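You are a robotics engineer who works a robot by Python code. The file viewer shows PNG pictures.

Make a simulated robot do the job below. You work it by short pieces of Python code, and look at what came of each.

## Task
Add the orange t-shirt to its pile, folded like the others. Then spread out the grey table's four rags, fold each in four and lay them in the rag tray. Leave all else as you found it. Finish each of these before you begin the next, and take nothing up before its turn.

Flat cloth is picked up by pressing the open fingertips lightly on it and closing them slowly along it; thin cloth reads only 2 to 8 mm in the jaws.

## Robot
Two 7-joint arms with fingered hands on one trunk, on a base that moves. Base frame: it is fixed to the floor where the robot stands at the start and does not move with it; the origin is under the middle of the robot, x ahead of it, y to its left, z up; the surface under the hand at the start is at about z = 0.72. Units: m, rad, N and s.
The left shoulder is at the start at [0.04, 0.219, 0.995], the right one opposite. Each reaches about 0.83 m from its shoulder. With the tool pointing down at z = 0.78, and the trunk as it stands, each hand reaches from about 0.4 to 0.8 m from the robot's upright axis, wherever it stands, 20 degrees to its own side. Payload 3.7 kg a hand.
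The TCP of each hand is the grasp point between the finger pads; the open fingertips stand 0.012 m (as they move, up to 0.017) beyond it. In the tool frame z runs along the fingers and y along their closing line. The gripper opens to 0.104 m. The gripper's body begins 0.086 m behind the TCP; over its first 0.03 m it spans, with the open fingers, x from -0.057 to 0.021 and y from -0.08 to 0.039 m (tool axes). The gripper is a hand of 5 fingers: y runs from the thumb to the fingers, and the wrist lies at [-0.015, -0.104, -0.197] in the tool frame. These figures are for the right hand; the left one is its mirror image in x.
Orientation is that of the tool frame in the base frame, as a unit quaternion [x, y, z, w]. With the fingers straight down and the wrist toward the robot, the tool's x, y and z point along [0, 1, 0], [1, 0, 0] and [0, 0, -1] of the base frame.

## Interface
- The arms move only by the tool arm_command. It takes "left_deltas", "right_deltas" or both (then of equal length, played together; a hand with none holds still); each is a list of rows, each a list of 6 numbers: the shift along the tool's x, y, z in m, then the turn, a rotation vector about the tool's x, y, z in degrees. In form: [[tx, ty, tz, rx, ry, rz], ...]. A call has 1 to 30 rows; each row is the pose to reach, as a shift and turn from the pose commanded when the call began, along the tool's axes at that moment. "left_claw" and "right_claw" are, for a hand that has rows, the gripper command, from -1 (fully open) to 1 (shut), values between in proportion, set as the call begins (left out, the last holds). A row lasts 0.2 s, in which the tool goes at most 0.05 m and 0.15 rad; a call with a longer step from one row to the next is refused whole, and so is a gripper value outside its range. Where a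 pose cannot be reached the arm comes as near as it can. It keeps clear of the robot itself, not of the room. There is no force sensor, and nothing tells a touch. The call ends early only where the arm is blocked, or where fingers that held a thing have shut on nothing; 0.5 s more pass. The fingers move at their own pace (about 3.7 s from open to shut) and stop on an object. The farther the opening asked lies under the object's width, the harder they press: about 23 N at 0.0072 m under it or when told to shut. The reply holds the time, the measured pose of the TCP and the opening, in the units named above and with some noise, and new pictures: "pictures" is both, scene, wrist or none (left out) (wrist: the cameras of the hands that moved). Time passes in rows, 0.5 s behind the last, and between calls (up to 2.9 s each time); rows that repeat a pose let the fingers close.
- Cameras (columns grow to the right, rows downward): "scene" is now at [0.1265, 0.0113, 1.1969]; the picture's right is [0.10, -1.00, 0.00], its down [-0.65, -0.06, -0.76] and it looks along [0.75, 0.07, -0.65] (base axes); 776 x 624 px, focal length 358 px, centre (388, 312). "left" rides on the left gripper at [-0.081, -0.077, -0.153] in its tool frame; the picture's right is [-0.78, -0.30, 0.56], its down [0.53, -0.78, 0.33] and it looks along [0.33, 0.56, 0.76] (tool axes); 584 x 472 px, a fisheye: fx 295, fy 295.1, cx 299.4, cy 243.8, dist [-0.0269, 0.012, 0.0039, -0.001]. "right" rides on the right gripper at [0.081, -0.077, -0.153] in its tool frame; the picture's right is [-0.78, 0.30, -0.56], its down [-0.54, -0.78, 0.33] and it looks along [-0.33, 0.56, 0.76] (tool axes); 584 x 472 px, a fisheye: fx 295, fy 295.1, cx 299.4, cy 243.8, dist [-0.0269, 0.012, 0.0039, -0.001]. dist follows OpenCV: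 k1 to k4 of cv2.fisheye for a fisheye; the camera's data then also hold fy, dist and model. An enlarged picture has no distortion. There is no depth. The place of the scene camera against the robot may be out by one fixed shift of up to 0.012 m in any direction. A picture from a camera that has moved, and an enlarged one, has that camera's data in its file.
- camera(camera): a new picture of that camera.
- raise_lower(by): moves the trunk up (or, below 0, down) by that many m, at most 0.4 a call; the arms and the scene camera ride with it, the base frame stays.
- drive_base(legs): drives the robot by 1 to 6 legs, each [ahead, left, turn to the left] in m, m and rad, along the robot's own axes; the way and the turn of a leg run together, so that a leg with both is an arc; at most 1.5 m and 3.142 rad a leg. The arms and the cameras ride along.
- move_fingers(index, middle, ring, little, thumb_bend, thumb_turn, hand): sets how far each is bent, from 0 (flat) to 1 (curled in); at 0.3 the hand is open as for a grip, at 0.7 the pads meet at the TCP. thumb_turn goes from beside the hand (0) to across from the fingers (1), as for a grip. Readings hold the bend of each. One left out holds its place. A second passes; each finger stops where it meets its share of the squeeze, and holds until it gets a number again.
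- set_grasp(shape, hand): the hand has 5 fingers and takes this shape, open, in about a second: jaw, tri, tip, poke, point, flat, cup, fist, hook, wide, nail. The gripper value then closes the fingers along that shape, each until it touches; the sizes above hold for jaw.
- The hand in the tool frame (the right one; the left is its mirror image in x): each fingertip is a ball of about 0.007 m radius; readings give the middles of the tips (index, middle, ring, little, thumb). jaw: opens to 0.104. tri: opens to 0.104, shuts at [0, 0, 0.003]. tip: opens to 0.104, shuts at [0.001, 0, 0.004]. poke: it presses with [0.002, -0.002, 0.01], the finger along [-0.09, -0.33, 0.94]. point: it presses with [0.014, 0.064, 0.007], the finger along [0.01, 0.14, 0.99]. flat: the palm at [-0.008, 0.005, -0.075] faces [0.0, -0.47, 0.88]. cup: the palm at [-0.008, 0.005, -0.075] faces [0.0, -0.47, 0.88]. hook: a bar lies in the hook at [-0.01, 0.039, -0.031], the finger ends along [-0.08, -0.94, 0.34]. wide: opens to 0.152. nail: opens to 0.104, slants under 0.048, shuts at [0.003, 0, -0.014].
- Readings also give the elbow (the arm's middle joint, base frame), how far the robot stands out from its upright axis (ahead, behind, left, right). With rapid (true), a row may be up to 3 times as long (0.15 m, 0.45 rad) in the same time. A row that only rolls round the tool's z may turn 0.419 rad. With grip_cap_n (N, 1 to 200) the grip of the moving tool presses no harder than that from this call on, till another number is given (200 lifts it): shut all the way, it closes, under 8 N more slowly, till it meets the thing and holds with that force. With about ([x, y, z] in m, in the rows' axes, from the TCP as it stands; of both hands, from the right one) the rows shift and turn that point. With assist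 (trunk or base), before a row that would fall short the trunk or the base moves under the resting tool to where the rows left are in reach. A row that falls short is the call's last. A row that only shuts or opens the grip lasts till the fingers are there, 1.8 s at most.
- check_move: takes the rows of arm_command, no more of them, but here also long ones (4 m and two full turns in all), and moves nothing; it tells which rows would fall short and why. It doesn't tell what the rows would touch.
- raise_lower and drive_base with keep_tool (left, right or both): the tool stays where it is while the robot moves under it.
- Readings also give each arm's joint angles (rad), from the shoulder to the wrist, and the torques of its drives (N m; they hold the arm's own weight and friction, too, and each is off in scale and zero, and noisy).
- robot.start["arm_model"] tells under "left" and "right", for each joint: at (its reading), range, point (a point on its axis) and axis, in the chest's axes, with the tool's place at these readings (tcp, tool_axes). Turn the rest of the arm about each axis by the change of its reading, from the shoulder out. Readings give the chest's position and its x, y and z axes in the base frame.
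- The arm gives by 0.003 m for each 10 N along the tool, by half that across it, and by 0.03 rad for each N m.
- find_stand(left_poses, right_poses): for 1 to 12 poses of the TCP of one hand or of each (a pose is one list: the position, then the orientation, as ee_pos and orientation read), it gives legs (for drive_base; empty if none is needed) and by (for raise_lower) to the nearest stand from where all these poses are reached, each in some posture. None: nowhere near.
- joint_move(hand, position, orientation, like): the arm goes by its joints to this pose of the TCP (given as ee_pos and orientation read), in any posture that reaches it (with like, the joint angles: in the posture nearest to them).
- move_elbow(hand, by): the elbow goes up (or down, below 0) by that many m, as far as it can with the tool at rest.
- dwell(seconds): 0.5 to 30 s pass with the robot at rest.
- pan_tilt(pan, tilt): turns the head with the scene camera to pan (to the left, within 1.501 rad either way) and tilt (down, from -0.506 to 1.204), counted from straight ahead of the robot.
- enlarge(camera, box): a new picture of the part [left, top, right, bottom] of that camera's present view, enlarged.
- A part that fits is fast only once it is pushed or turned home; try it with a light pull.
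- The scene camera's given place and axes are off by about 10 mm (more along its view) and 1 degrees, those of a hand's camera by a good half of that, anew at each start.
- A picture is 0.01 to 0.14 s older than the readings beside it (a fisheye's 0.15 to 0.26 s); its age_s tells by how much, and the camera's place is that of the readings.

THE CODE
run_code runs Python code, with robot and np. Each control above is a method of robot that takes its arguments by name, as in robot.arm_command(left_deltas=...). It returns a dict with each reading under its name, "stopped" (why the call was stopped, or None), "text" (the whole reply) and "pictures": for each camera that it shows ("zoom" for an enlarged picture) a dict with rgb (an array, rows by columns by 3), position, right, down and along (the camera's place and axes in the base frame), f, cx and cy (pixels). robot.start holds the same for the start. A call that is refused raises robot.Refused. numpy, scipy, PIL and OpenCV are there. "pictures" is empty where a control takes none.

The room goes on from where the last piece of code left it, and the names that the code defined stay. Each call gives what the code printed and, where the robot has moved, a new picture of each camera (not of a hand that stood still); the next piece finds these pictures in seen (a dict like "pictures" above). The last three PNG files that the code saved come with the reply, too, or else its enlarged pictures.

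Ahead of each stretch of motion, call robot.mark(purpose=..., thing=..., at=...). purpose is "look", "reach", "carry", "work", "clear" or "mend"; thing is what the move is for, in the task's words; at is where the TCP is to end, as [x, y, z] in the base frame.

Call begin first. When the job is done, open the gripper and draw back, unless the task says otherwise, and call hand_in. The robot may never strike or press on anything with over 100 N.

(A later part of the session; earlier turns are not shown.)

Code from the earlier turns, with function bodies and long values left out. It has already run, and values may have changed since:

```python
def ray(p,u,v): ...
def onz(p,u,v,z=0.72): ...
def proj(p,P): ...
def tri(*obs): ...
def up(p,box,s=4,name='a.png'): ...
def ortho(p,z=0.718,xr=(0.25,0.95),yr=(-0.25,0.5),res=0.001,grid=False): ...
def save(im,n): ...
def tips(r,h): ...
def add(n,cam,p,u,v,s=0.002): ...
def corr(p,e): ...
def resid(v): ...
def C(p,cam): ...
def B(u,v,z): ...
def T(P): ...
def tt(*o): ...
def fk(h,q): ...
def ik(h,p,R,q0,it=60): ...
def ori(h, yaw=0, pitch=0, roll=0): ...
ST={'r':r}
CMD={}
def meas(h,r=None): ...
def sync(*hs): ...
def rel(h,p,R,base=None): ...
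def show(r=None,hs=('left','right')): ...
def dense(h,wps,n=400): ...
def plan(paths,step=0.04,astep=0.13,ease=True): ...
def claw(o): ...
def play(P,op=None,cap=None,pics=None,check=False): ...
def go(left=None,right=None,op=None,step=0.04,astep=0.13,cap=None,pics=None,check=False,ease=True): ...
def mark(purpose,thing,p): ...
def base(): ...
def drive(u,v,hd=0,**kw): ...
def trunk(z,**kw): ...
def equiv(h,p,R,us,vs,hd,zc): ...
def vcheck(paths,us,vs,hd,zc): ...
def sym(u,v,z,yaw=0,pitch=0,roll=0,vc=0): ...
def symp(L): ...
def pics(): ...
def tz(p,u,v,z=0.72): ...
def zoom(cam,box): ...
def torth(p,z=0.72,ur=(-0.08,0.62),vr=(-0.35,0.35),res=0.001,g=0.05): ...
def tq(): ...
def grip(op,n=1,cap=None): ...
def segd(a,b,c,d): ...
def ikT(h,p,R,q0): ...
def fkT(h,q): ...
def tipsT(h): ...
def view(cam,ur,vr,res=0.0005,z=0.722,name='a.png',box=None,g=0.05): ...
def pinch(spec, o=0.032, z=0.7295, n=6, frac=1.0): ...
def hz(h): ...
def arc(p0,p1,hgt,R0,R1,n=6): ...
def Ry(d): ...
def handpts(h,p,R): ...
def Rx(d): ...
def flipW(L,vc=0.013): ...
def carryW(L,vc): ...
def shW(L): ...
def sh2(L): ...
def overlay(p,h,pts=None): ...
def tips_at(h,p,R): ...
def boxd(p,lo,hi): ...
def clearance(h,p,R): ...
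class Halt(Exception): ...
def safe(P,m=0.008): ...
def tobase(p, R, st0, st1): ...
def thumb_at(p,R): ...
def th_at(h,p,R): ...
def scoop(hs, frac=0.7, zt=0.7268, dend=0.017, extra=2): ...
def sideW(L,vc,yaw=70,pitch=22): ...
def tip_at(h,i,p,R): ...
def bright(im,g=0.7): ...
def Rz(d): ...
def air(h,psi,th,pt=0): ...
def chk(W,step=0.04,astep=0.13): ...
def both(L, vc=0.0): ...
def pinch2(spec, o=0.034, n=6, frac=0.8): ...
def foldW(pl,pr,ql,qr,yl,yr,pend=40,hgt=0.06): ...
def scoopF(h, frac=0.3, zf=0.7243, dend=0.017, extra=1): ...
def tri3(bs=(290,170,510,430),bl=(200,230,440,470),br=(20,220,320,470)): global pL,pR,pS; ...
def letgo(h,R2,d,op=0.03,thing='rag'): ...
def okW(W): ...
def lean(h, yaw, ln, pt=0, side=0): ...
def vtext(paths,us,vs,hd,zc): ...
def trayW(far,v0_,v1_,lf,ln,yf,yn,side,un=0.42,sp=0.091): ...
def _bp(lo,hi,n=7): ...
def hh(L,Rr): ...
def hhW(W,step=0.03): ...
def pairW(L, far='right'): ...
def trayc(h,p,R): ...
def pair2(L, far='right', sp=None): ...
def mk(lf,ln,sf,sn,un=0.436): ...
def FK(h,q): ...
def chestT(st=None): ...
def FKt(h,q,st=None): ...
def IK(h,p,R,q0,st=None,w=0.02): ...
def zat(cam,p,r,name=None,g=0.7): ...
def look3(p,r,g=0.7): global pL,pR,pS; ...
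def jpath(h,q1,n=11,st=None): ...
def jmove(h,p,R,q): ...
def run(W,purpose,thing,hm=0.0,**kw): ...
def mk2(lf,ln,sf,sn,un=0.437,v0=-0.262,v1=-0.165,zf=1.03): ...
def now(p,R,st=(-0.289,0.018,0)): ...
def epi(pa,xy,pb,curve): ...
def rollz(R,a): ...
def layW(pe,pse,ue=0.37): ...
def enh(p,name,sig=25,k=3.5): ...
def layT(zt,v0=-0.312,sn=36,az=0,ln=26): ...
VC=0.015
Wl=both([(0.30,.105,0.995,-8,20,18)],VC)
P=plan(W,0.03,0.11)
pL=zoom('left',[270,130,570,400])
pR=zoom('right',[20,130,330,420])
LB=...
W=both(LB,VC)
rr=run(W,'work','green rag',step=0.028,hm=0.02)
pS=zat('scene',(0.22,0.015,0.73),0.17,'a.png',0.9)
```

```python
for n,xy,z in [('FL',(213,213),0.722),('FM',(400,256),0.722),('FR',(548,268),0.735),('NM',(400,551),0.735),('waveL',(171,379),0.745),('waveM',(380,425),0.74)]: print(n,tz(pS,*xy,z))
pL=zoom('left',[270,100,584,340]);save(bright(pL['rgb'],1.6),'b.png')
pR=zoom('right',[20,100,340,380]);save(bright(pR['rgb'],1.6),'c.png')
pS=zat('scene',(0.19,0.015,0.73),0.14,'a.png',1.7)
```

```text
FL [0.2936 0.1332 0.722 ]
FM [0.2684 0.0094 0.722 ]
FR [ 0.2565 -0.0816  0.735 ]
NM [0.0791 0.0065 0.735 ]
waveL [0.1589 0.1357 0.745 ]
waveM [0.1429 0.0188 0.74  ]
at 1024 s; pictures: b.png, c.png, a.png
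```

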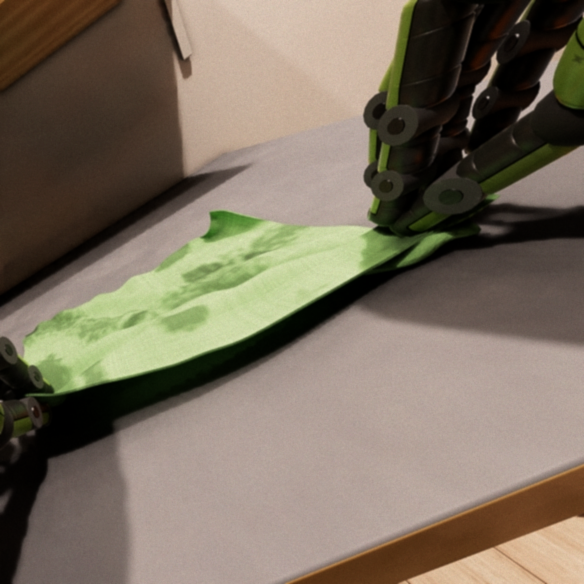

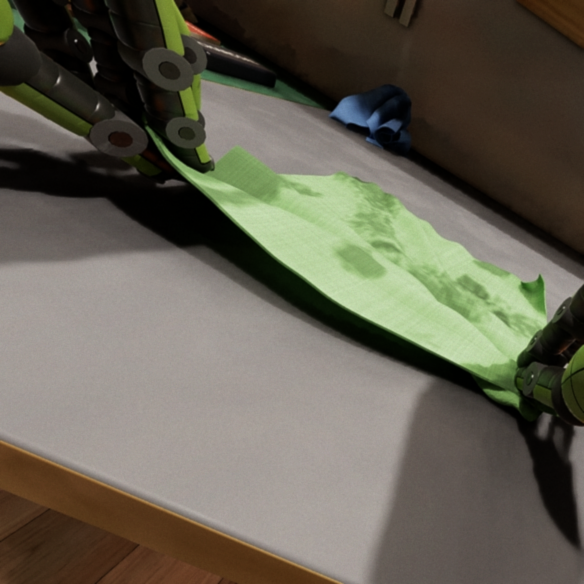

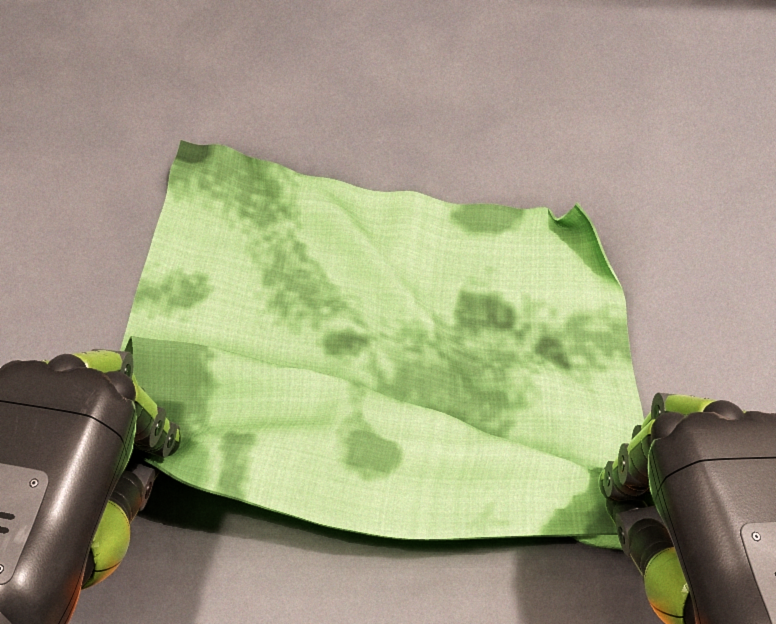

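```python
for pt,ps in ((30,-9),(22,-9),(22,-18)):
    W=both([(0.095,.105,0.80,ps,10,pt),(0.065,.105,0.785,ps,10,pt),(0.036,.105,0.747,ps,9,pt+4)],VC);print(pt,ps,hhW(W).min());chk(W)
```

```text
30 -9 0.048
5 True every row is in reach | left 
22 -9 0.048
5 True every row is in reach | left 
22 -18 0.058
5 True every row is in reach | left
at 1024 s; pictures: scene
```

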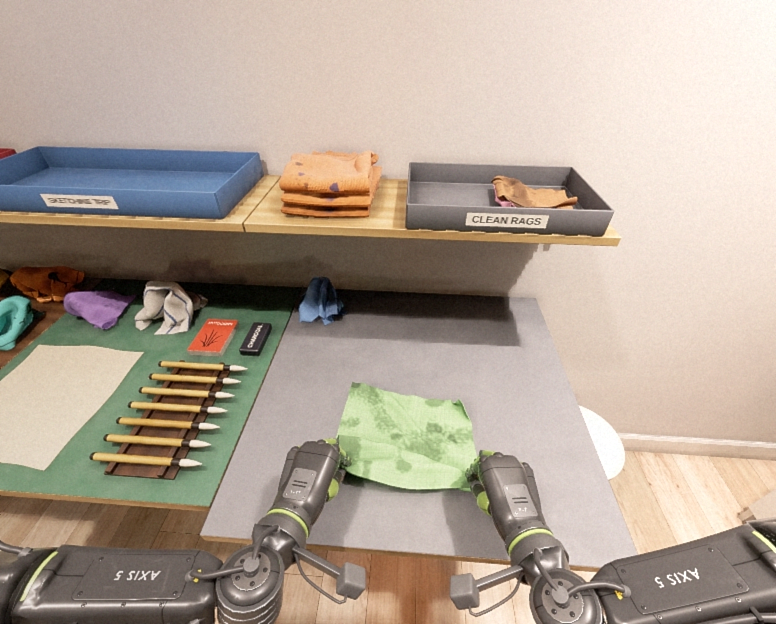

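```python
W=both([(0.10,.105,0.808,-10,10,26),(0.066,.105,0.788,-12,10,24),(0.04,.105,0.749,-12,9,28)],VC)
rr=run(W,'mend','green rag',step=0.02,hm=0.02)
for h in ('left','right'): print(np.array(rr[h+'_fingertips'])[[0,1,4],1],rr[h+'_joint angles'])
pS=zat('scene',(0.16,0.015,0.73),0.16,'a.png',1.6)
pL=zoom('left',[270,100,584,340]);save(bright(pL['rgb'],1.6),'b.png')
pR=zoom('right',[20,100,340,380]);save(bright(pR['rgb'],1.6),'c.png')
```

```text
[ 0.0033  0.0016 -0.0065] [0.511, 0.929, -1.632, 2.382, -0.688, -1.251, 1.731]
[-0.0006  0.0017 -0.0091] [0.972, 0.864, -2.15, 2.375, -0.672, -1.415, 2.009]
at 1027 s; pictures: scene, right, left, a.png, b.png, c.png
```

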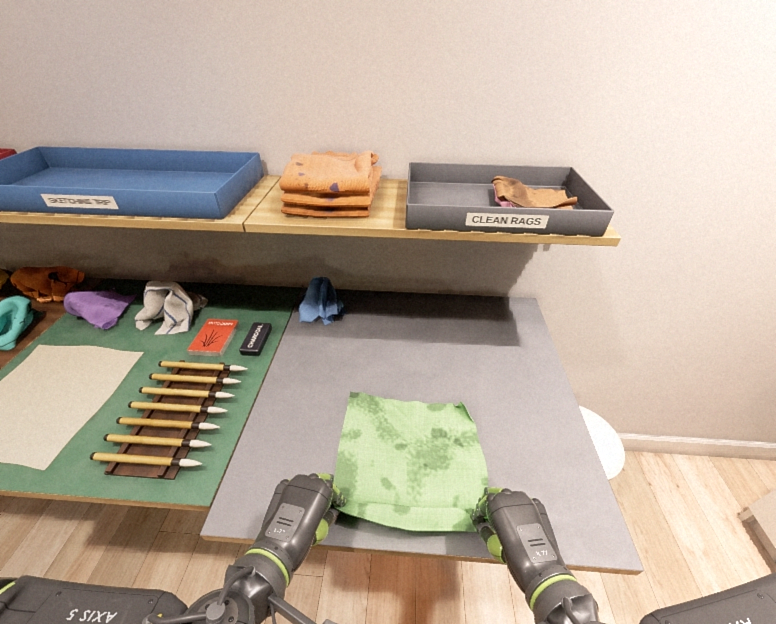

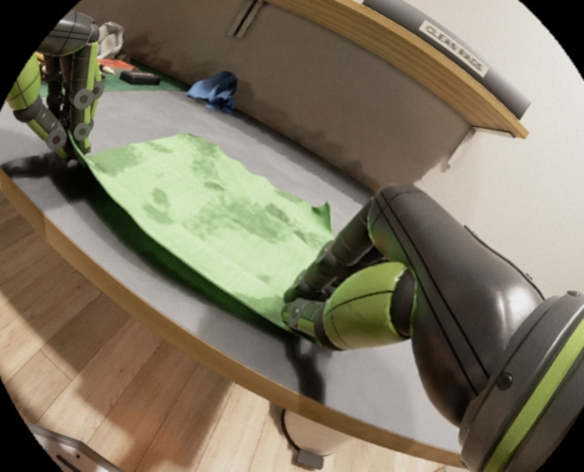

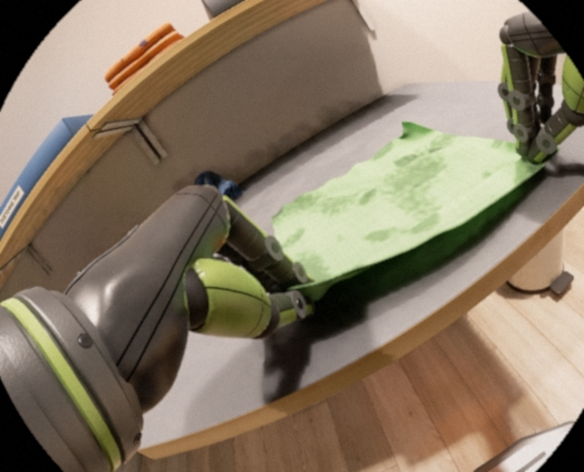

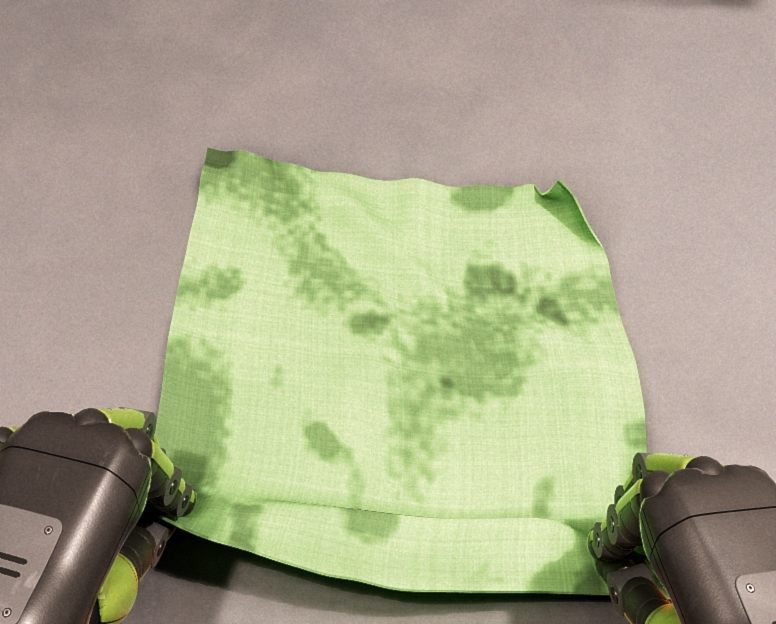

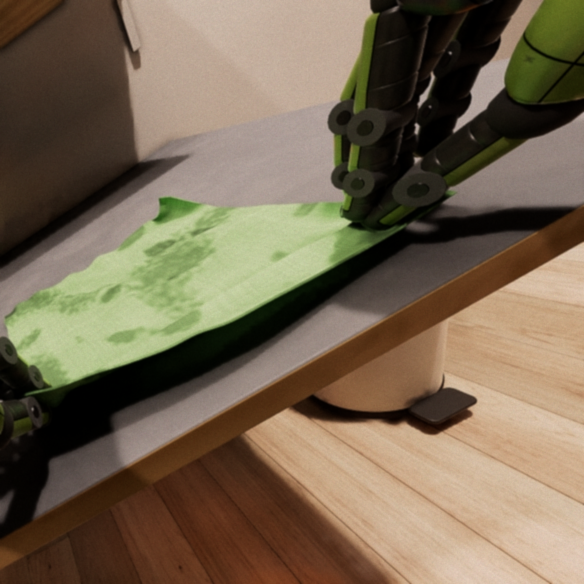

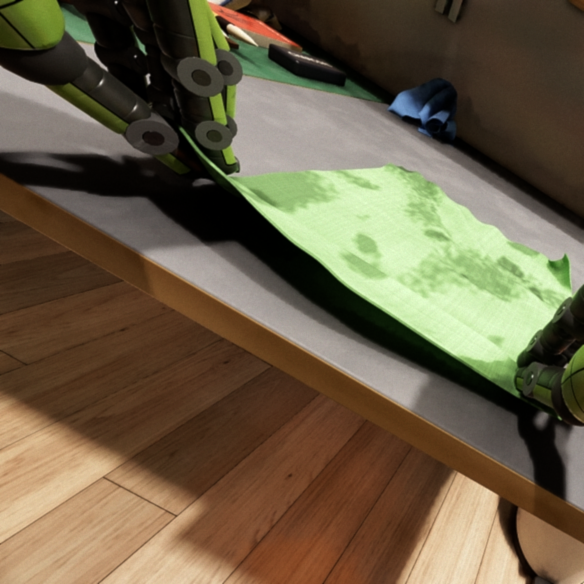

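```python
import inspect
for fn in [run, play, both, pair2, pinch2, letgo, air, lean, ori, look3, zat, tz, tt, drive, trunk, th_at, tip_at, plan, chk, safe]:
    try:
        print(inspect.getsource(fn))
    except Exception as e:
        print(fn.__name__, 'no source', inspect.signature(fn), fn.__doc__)
print(now())
```

```text
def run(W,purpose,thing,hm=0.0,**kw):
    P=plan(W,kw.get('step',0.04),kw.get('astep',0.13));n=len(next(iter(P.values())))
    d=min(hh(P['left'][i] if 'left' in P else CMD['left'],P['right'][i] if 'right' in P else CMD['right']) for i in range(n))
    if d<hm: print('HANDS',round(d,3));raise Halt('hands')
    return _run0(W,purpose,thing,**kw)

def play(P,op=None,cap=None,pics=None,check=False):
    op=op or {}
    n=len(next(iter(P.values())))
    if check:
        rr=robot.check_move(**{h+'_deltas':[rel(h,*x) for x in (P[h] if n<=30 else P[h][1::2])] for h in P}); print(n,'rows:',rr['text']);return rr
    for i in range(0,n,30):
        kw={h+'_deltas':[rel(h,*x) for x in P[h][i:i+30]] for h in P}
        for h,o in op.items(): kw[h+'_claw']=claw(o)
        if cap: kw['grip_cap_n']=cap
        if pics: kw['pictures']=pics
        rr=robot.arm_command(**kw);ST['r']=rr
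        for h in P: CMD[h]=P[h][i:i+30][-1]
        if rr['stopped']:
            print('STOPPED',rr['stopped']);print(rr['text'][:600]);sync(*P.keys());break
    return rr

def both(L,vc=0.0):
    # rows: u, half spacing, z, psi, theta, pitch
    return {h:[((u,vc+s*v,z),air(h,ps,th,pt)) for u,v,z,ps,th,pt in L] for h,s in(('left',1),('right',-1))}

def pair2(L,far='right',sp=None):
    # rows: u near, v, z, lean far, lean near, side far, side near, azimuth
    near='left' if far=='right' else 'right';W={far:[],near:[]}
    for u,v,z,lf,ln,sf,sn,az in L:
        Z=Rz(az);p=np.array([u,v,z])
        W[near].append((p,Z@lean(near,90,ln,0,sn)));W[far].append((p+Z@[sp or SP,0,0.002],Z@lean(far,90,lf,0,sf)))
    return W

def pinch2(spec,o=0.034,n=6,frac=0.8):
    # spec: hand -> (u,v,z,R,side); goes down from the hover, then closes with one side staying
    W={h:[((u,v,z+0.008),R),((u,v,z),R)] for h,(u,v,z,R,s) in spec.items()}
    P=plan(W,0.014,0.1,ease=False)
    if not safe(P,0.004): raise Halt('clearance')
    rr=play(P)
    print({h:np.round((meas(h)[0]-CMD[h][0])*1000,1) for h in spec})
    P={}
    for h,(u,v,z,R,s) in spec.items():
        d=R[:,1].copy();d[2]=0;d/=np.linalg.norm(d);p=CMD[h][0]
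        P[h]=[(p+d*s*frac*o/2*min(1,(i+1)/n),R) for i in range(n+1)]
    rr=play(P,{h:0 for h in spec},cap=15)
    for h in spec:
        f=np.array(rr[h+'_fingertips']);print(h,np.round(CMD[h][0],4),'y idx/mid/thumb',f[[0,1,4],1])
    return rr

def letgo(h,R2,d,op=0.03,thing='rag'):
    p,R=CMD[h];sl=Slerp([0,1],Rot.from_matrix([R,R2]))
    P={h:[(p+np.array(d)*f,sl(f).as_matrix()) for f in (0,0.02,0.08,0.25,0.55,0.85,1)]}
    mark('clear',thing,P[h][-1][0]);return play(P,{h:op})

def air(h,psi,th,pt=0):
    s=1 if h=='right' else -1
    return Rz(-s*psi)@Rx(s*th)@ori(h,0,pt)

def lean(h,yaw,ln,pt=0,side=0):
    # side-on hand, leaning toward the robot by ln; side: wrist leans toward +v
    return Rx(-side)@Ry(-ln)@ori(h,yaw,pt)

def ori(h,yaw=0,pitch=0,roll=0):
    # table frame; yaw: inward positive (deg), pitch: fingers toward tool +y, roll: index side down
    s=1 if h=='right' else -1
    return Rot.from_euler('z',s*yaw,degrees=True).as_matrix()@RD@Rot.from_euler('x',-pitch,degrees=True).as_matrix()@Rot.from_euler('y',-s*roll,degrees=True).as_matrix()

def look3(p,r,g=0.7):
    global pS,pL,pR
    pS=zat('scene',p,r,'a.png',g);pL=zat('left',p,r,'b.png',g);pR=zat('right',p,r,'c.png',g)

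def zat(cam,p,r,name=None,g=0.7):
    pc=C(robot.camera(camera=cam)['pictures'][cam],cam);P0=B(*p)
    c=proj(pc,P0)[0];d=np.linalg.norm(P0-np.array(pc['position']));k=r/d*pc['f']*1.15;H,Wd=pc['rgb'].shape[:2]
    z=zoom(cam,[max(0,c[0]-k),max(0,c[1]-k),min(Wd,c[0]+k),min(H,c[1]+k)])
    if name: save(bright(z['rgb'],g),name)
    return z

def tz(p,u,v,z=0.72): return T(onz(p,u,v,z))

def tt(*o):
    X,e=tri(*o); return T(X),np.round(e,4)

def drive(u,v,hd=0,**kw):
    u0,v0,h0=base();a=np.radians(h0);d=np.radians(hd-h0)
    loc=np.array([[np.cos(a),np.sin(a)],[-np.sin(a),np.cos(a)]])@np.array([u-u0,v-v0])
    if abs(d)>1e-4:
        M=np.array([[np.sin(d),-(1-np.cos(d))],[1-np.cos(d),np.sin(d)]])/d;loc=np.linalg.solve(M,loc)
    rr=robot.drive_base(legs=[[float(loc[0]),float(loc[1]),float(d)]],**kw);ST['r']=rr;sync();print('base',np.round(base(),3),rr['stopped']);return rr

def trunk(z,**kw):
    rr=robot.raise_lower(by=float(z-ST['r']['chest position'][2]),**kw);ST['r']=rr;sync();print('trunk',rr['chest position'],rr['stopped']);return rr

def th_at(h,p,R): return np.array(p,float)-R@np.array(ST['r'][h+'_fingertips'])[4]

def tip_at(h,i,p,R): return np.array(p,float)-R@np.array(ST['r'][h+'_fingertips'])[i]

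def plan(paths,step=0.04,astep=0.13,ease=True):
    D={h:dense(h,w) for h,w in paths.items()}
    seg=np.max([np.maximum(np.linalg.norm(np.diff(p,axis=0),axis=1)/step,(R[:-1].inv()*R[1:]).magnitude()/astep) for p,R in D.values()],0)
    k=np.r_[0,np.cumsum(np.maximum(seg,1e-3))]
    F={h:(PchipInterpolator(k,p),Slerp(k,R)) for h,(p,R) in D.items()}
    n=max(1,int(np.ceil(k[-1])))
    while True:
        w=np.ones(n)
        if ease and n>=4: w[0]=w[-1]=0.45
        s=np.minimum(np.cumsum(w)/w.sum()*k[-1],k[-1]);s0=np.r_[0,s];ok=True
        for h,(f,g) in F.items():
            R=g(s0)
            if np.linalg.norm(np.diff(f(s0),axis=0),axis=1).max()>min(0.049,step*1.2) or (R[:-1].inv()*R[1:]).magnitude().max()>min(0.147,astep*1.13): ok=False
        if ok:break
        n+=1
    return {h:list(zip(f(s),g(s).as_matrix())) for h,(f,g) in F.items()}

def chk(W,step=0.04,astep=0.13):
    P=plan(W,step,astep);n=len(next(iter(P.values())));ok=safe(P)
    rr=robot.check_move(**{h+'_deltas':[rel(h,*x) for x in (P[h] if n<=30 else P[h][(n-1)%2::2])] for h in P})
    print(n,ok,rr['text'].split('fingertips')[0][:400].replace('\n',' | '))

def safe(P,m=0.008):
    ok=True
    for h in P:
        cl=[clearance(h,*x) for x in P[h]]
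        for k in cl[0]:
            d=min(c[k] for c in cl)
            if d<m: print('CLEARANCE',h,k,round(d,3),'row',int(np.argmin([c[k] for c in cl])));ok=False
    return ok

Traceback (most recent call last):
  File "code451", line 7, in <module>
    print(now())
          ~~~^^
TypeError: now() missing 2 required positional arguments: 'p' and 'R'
at 1027 s; pictures: none, as the robot has not moved
```

```python
for h in ('left','right'): print(h, np.round(CMD[h][0],4), ST['r'][h+'_fingertips'], ST['r'].get(h+'_joint angles'))
print([k for k in ST['r'].keys()])
look3((0.15,0.015,0.72),0.2)
```

```text
left [0.04  0.12  0.749] [[-0.0066, 0.0033, 0.004], [0.0105, 0.0016, 0.0037], [0.0269, 0.0001, 0.0014], [0.0427, 0.0007, -0.0121], [0.001, -0.0065, 0.0039]] [0.511, 0.929, -1.632, 2.382, -0.688, -1.251, 1.731]
right [ 0.04  -0.09   0.749] [[0.003, -0.0006, 0.0022], [-0.0112, 0.0017, 0.0064], [-0.0274, 0.0011, 0.0006], [-0.0432, 0.0, -0.0124], [-0.0011, -0.0091, 0.0036]] [0.972, 0.864, -2.15, 2.375, -0.672, -1.415, 2.009]
['stopped', 'text', 'time', 'left_ee_pos', 'left_orientation', 'left_opening', 'left_shape', 'left_bend', 'left_fingertips', 'left_joint angles', 'left_joint torques', 'left_elbow', 'right_ee_pos', 'right_orientation', 'right_opening', 'right_shape', 'right_bend', 'right_fingertips', 'right_joint angles', 'right_joint torques', 'right_elbow', "left joints allow a turn about the tool's z of", "right joints allow a turn about the tool's z of", 'trunk travel left (down, up)', 'robot x, y, heading', 'stands out', 'chest position', 'chest axes', 'head pan, tilt', 'pictures']
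at 1028 s; pictures: a.png, b.png, c.png
```

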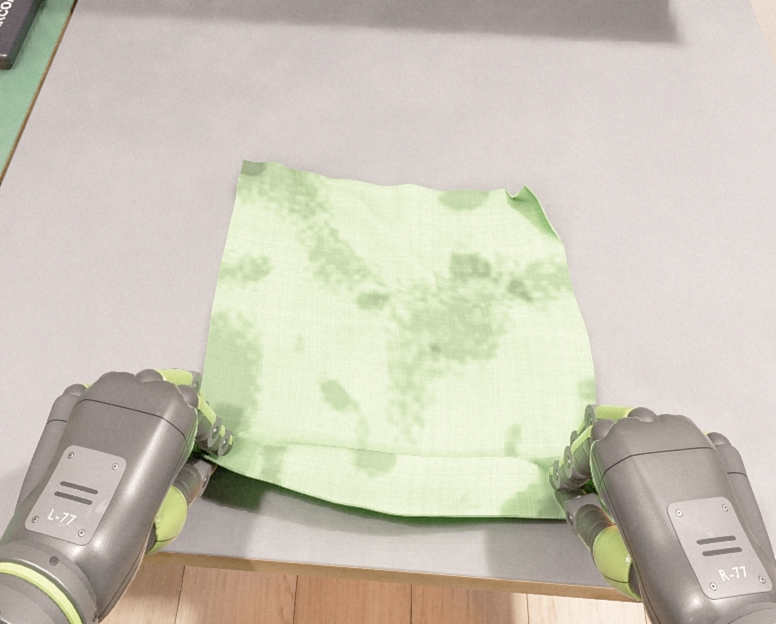

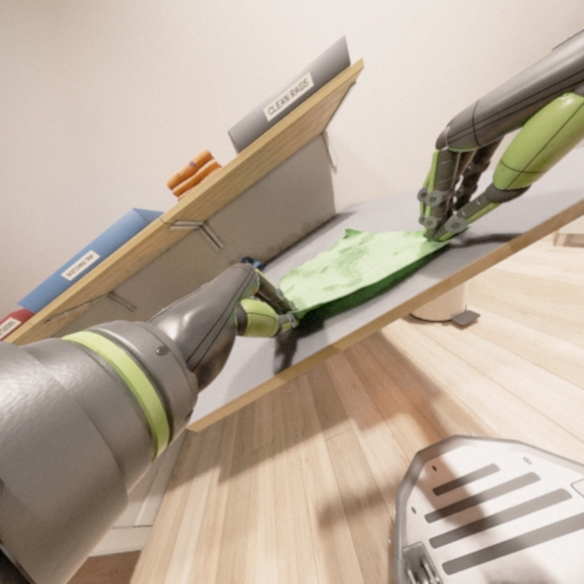

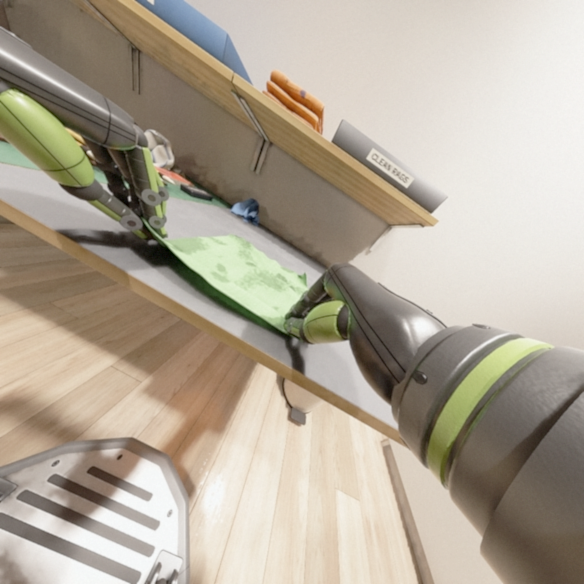

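```python
look3((0.245,-0.085,0.725),0.05)
```

```text
at 1028 s; pictures: a.png, b.png, c.png
```

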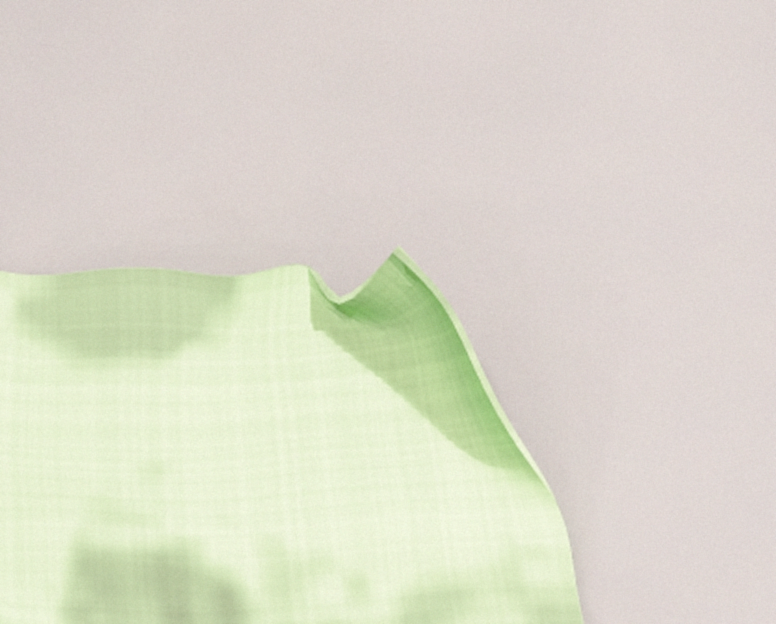

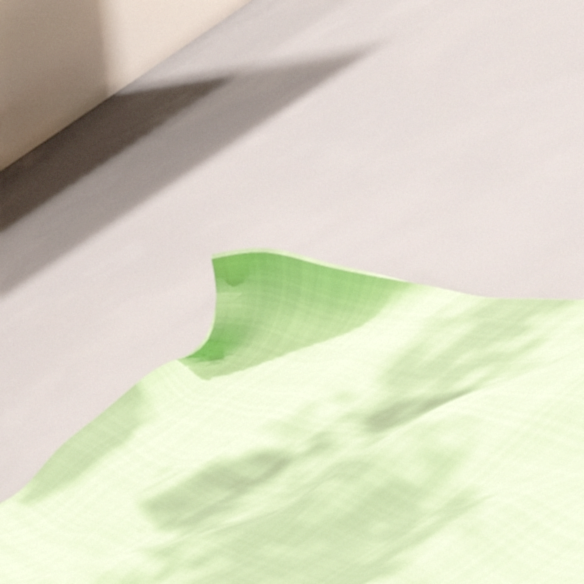

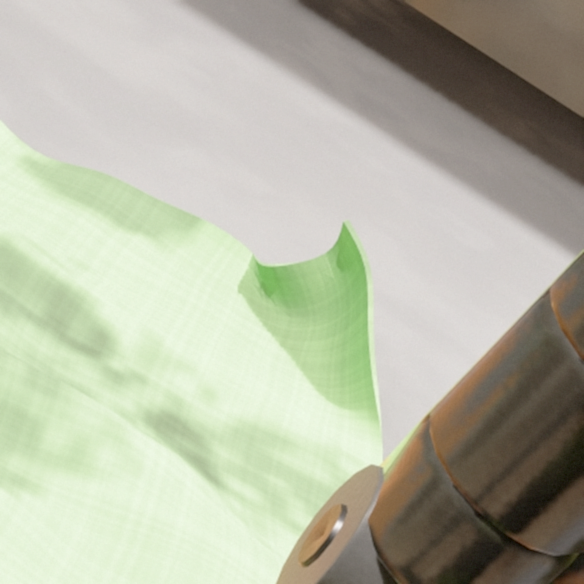

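```python
print(tt((pS,398,247),(pL,212,258),(pR,345,221)))
W=both([(0.036,.105,0.748,-12,9,26),(0.02,.107,0.747,-12,8,18),(0.004,.11,0.752,-10,6,9)],VC)
chk(W,0.008,0.05)
W2=both([(0.036,.105,0.748,-12,9,26),(0.02,.107,0.747,-12,8,18),(0.004,.11,0.752,-10,6,9),(0.01,.115,0.785,-6,4,6)],VC)
chk(W2,0.008,0.05)
```

```text
(array([ 0.2465, -0.0831,  0.7451]), array([0.0011, 0.0019, 0.0018]))
8 True left hand would fall short: row 8 (row 8: joint 4 at its end (1 is at the shoulder); short by 0.004 m and 0.017 rad; the last pose is in reach with the trunk moved by 0.05 m; with assist the robot looks for a place from which the rows are in reach) | right hand would fall short: row 8 (row 8: joint 4 at its end (1 is at the shoulder); short by 0.004 m and 0.017 rad; the last pose is in reach with th
14 True left hand would fall short: row 9, 10, 11, 12, 13, 14 (row 9: joint 4 at its end (1 is at the shoulder); short by 0.005 m and 0.035 rad; the last pose is in reach with the trunk moved by 0.05 m; with assist the robot looks for a place from which the rows are in reach) | right hand would fall short: row 9, 10, 11, 12, 13, 14 (row 9: joint 4 at its end (1 is at the shoulder); short by 0.005 m and 0.03
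at 1028 s; pictures: scene
```

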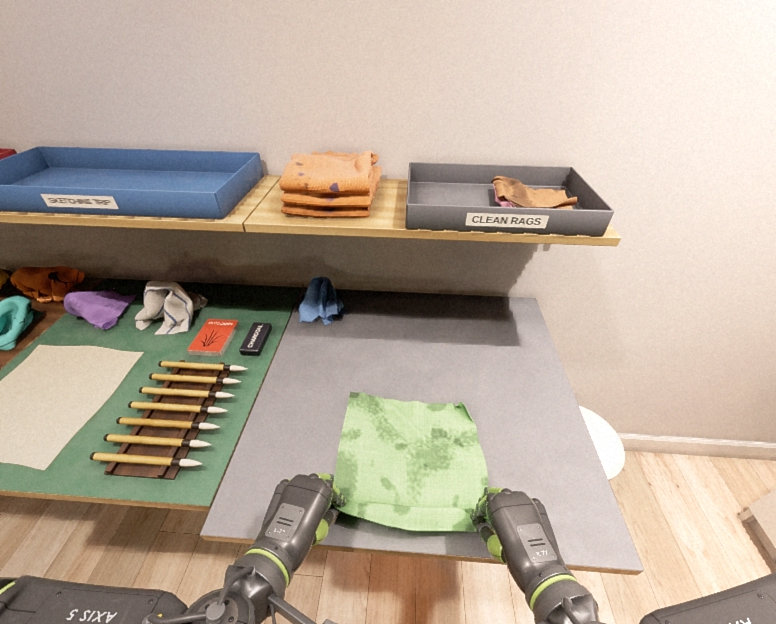

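```python
W=both([(0.037,.105,0.748,-12,9,26),(0.024,.108,0.746,-12,8,17),(0.012,.118,0.748,-8,5,6),(0.018,.14,0.765,-4,2,0)],VC)
chk(W,0.008,0.05)
W=both([(0.037,.105,0.748,-12,9,26),(0.024,.108,0.746,-12,8,17),(0.012,.118,0.748,-8,5,6),(0.016,.14,0.762,-4,2,0),(0.05,.15,0.80,0,0,0)],VC)
chk(W,0.008,0.05)
```

```text
14 True left hand would fall short: row 13, 14 (row 13: joint 4 at its end (1 is at the shoulder); short by 0.01 m and 0.035 rad; the last pose is in reach with the trunk moved by 0.05 m; with assist the robot looks for a place from which the rows are in reach) | right hand would fall short: row 13, 14 (row 13: joint 4 at its end (1 is at the shoulder); short by 0.01 m and 0.035 rad; the last pose is in rea
20 True left hand would fall short: row 12, 13, 14, 15, 16, 17, 18 (row 12: joint 4 at its end (1 is at the shoulder); short by 0.009 m and 0.035 rad; another posture of the arm reaches the last pose; with assist the robot looks for a place from which the rows are in reach) | right hand would fall short: row 12, 13, 14, 15, 16, 17, 18 (row 12: joint 4 at its end (1 is at the shoulder); short by 0.009 m and
at 1028 s; pictures: scene
```

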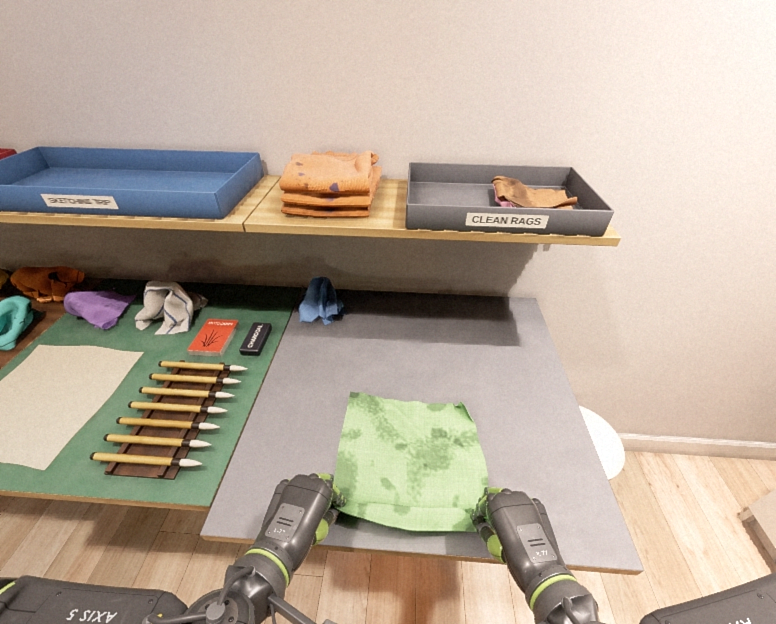

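```python
W=both([(0.037,.105,0.748,-12,9,26),(0.025,.108,0.746,-12,8,16),(0.013,.118,0.748,-8,5,4)],VC)
rr=run(W,'clear','green rag',op={'left':0.034,'right':0.034},step=0.009,astep=0.06)
look3((0.1,0.015,0.72),0.2)
```

```text
at 1030 s; pictures: scene, right, left, a.png, b.png, c.png
```

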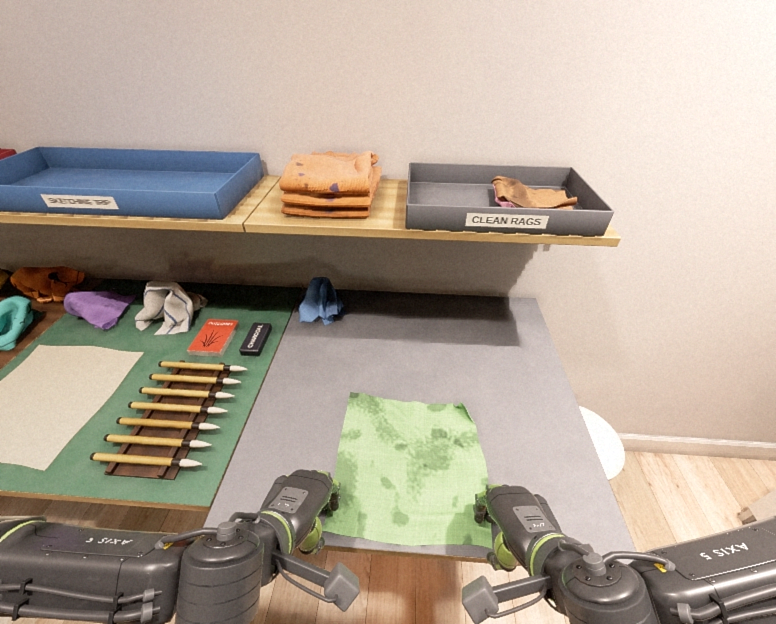

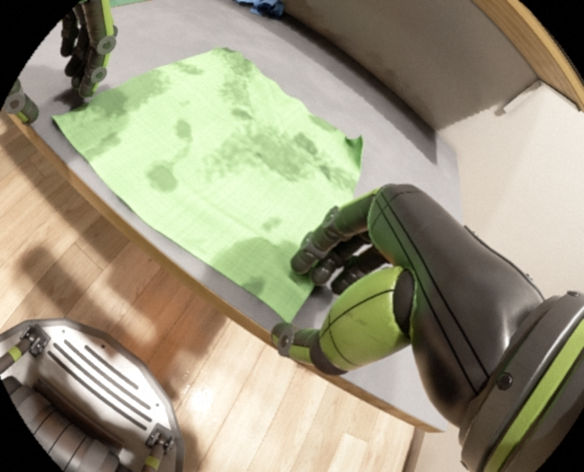

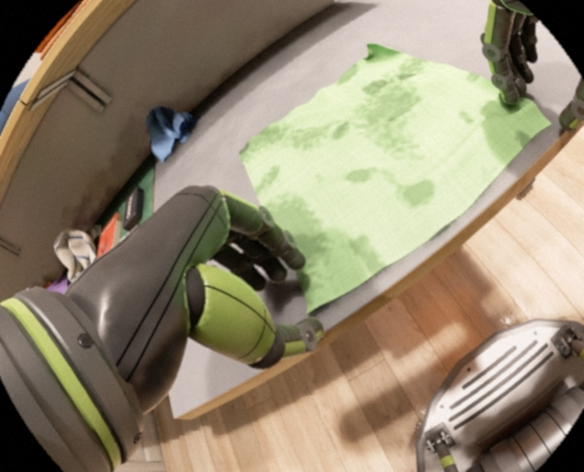

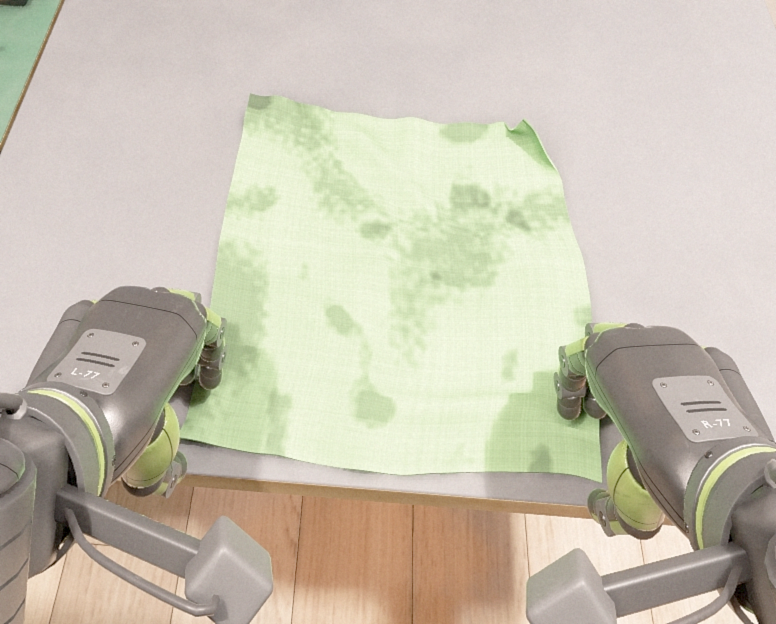

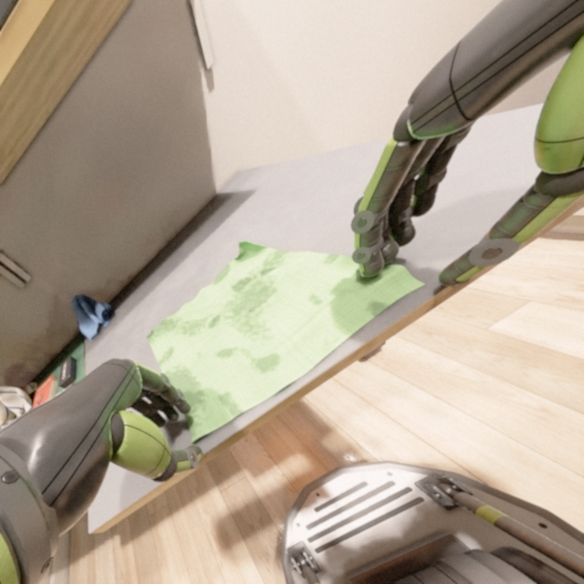

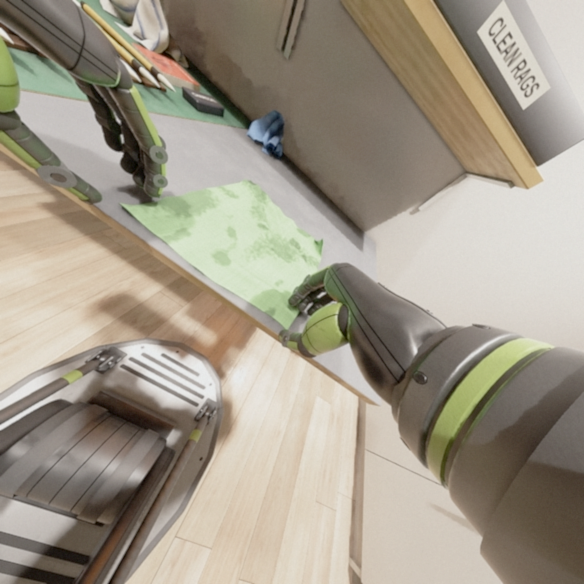

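```python
for n,(x,y) in dict(FL=(250,95),NL=(180,439),NR=(601,481),Lm=(222,235),Lm2=(216,265),Rm=(583,260),Rm2=(590,295),Fm=(400,118),Nm=(390,474),Fr=(505,123),Rf=(558,175)).items():
    print(n,np.round(tz(pS,x,y,0.721),4))
print(tt((pS,180,439),(pL,193,441),(pR,122,206)))
print(tt((pS,601,481),(pL,424,284)))
print(tt((pS,250,95),(pL,148,338),(pR,250,181)))
print(tt((pS,524,120),(pL,241,242),(pR,322,239)))
```

```text
FL [0.2683 0.1335 0.721 ]
NL [0.0155 0.1377 0.721 ]
NR [ 0.0113 -0.111   0.721 ]
Lm [0.1462 0.1352 0.721 ]
Lm2 [0.124  0.1355 0.721 ]
Rm [ 0.1462 -0.1188  0.721 ]
Rm2 [ 0.1215 -0.1201  0.721 ]
Fm [0.2549 0.011  0.721 ]
Nm [0.0061 0.0116 0.721 ]
Fr [ 0.2564 -0.0723  0.721 ]
Rf [ 0.2124 -0.109   0.721 ]
(array([0.0175, 0.1402, 0.7168]), array([0.0018, 0.0024, 0.0017]))
(array([ 0.0123, -0.1122,  0.7163]), array([0.0004, 0.0004]))
(array([0.28  , 0.1372, 0.7065]), array([0.0013, 0.0033, 0.0033]))
(array([ 0.248 , -0.0856,  0.7386]), array([0.0014, 0.0007, 0.002 ]))
at 1030 s; pictures: none, as the robot has not moved
```

```python
print(ST['r']['right_fingertips'])
Rb=ori('right',-8,0)
tp=lambda p: tip_at('right',1,p,Rb)
W={'right':[((0.06,-0.09,0.775),ori('right',-5,2)),((0.15,-0.062,0.765),Rb),(tp((0.212,-0.062,0.737)),Rb)],
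   'left':[((0.06,0.128,0.775),ori('left',0,2)),((0.105,0.12,0.772),ori('left',8,1.5)),((0.139,0.113,0.765),ori('left',13,1.2))]}
chk(W)
W2={'right':[(tp((0.228,-0.078,0.731)),Rb),(tp((0.25,-0.1,0.7295)),Rb),(tp((0.275,-0.125,0.7295)),Rb),(tp((0.283,-0.135,0.74)),Rb)]}
print([np.round(w[0],4) for w in W2['right']])
```

```text
[[0.0061, 0.0244, 0.0041], [-0.0111, 0.0241, 0.0039], [-0.0274, 0.0242, 0.0014], [-0.0424, 0.0273, -0.0123], [-0.0002, -0.0247, 0.0027]]
6 True every row is in reach | left 
[array([ 0.2057, -0.0637,  0.7349]), array([ 0.2277, -0.0857,  0.7334]), array([ 0.2527, -0.1107,  0.7334]), array([ 0.2607, -0.1207,  0.7439])]
at 1030 s; pictures: scene
```

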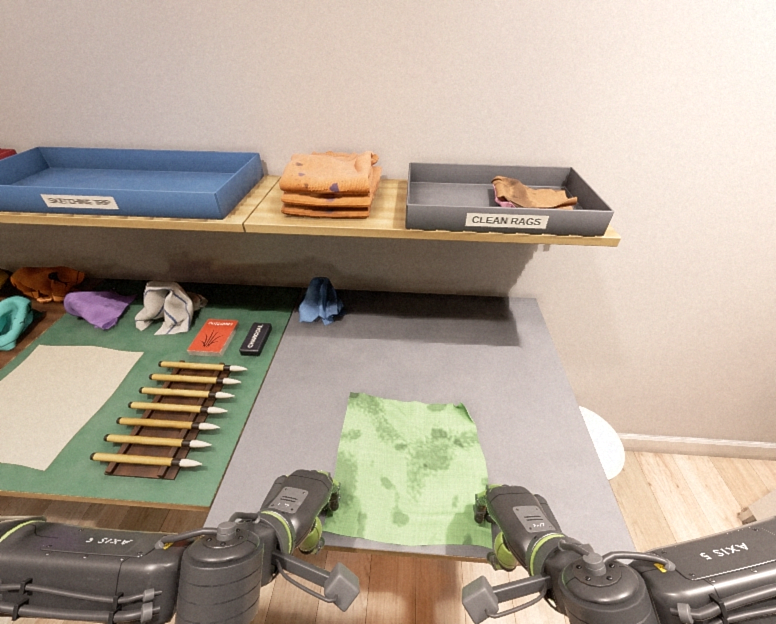

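```python
Rb=ori('right',-8,-3)
W={'right':[((0.06,-0.09,0.775),ori('right',-5,1)),((0.15,-0.058,0.762),Rb),(tp((0.212,-0.062,0.737)),Rb)],
   'left':[((0.06,0.128,0.775),ori('left',0,2)),((0.105,0.12,0.772),ori('left',8,1.5)),((0.139,0.113,0.765),ori('left',13,1.2))]}
rr=run(W,'reach','green rag',step=0.03,op={'left':0.044})
W2={'right':[(tp((0.228,-0.078,0.731)),Rb),(tp((0.25,-0.1,0.7293)),Rb),(tp((0.272,-0.122,0.7293)),Rb),(tp((0.282,-0.134,0.737)),Rb)]}
rr=run(W2,'work','green rag',step=0.014)
look3((0.245,-0.09,0.725),0.08)
```

```text
HANDS -0.029
Traceback (most recent call last):
  File "code459", line 4, in <module>
    rr=run(W,'reach','green rag',step=0.03,op={'left':0.044})
  File "code303", line 5, in run
    if d<hm: print('HANDS',round(d,3));raise Halt('hands')
                                       ^^^^^^^^^^^^^^^^^^^
Halt: hands
at 1030 s; pictures: none, as the robot has not moved
```

```python
W={'right':[((0.06,-0.1,0.775),ori('right',-3,1)),((0.15,-0.066,0.762),ori('right',0,-3)),(tip_at('right',1,(0.212,-0.062,0.737),ori('right',0,-3)),ori('right',0,-3))],
   'left':[((0.06,0.145,0.775),ori('left',0,2)),((0.105,0.145,0.772),ori('left',8,1.5)),((0.135,0.14,0.768),ori('left',13,1.2))]}
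print(hhW(W))
chk(W)
```

```text
[ 0.036  0.004 -0.     0.005  0.016  0.023  0.025]
6 True every row is in reach | left
at 1030 s; pictures: scene
```

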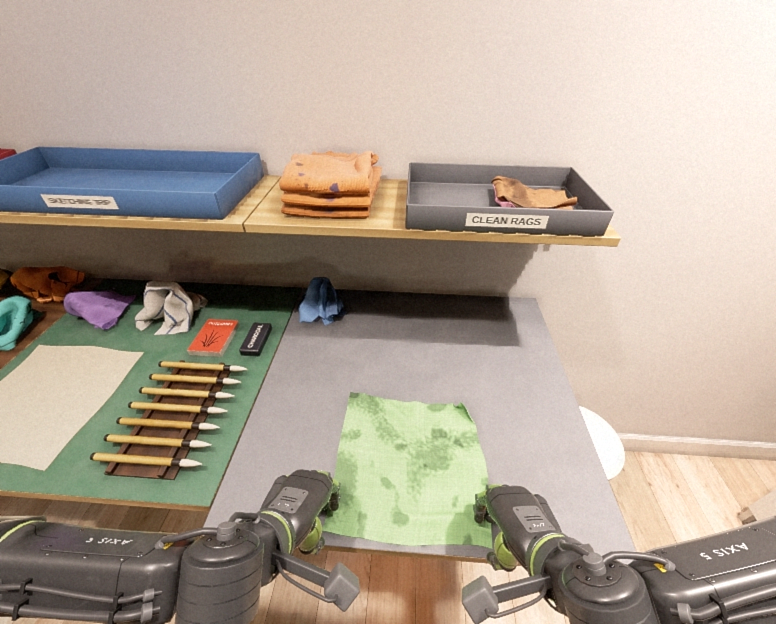

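```python
Rb=ori('right',6,-3)
W={'right':[((0.06,-0.105,0.775),ori('right',3,1)),((0.15,-0.07,0.762),Rb),(tp((0.212,-0.062,0.737)),Rb)],
   'left':[((0.06,0.143,0.775),ori('left',5,2)),((0.105,0.143,0.772),ori('left',11,1.5)),((0.135,0.135,0.768),ori('left',13,1.2))]}
print(hhW(W))
rr=run(W,'reach','green rag',step=0.03,op={'left':0.044},hm=0.008)
W2={'right':[(tp((0.228,-0.078,0.731)),Rb),(tp((0.25,-0.1,0.7293)),Rb),(tp((0.272,-0.122,0.7293)),Rb),(tp((0.282,-0.134,0.737)),Rb)]}
rr=run(W2,'work','green rag',step=0.014)
look3((0.245,-0.09,0.725),0.08)
```

```text
[0.042 0.022 0.019 0.019 0.023 0.021 0.019]
at 1035 s; pictures: scene, right, left, a.png, b.png, c.png
```

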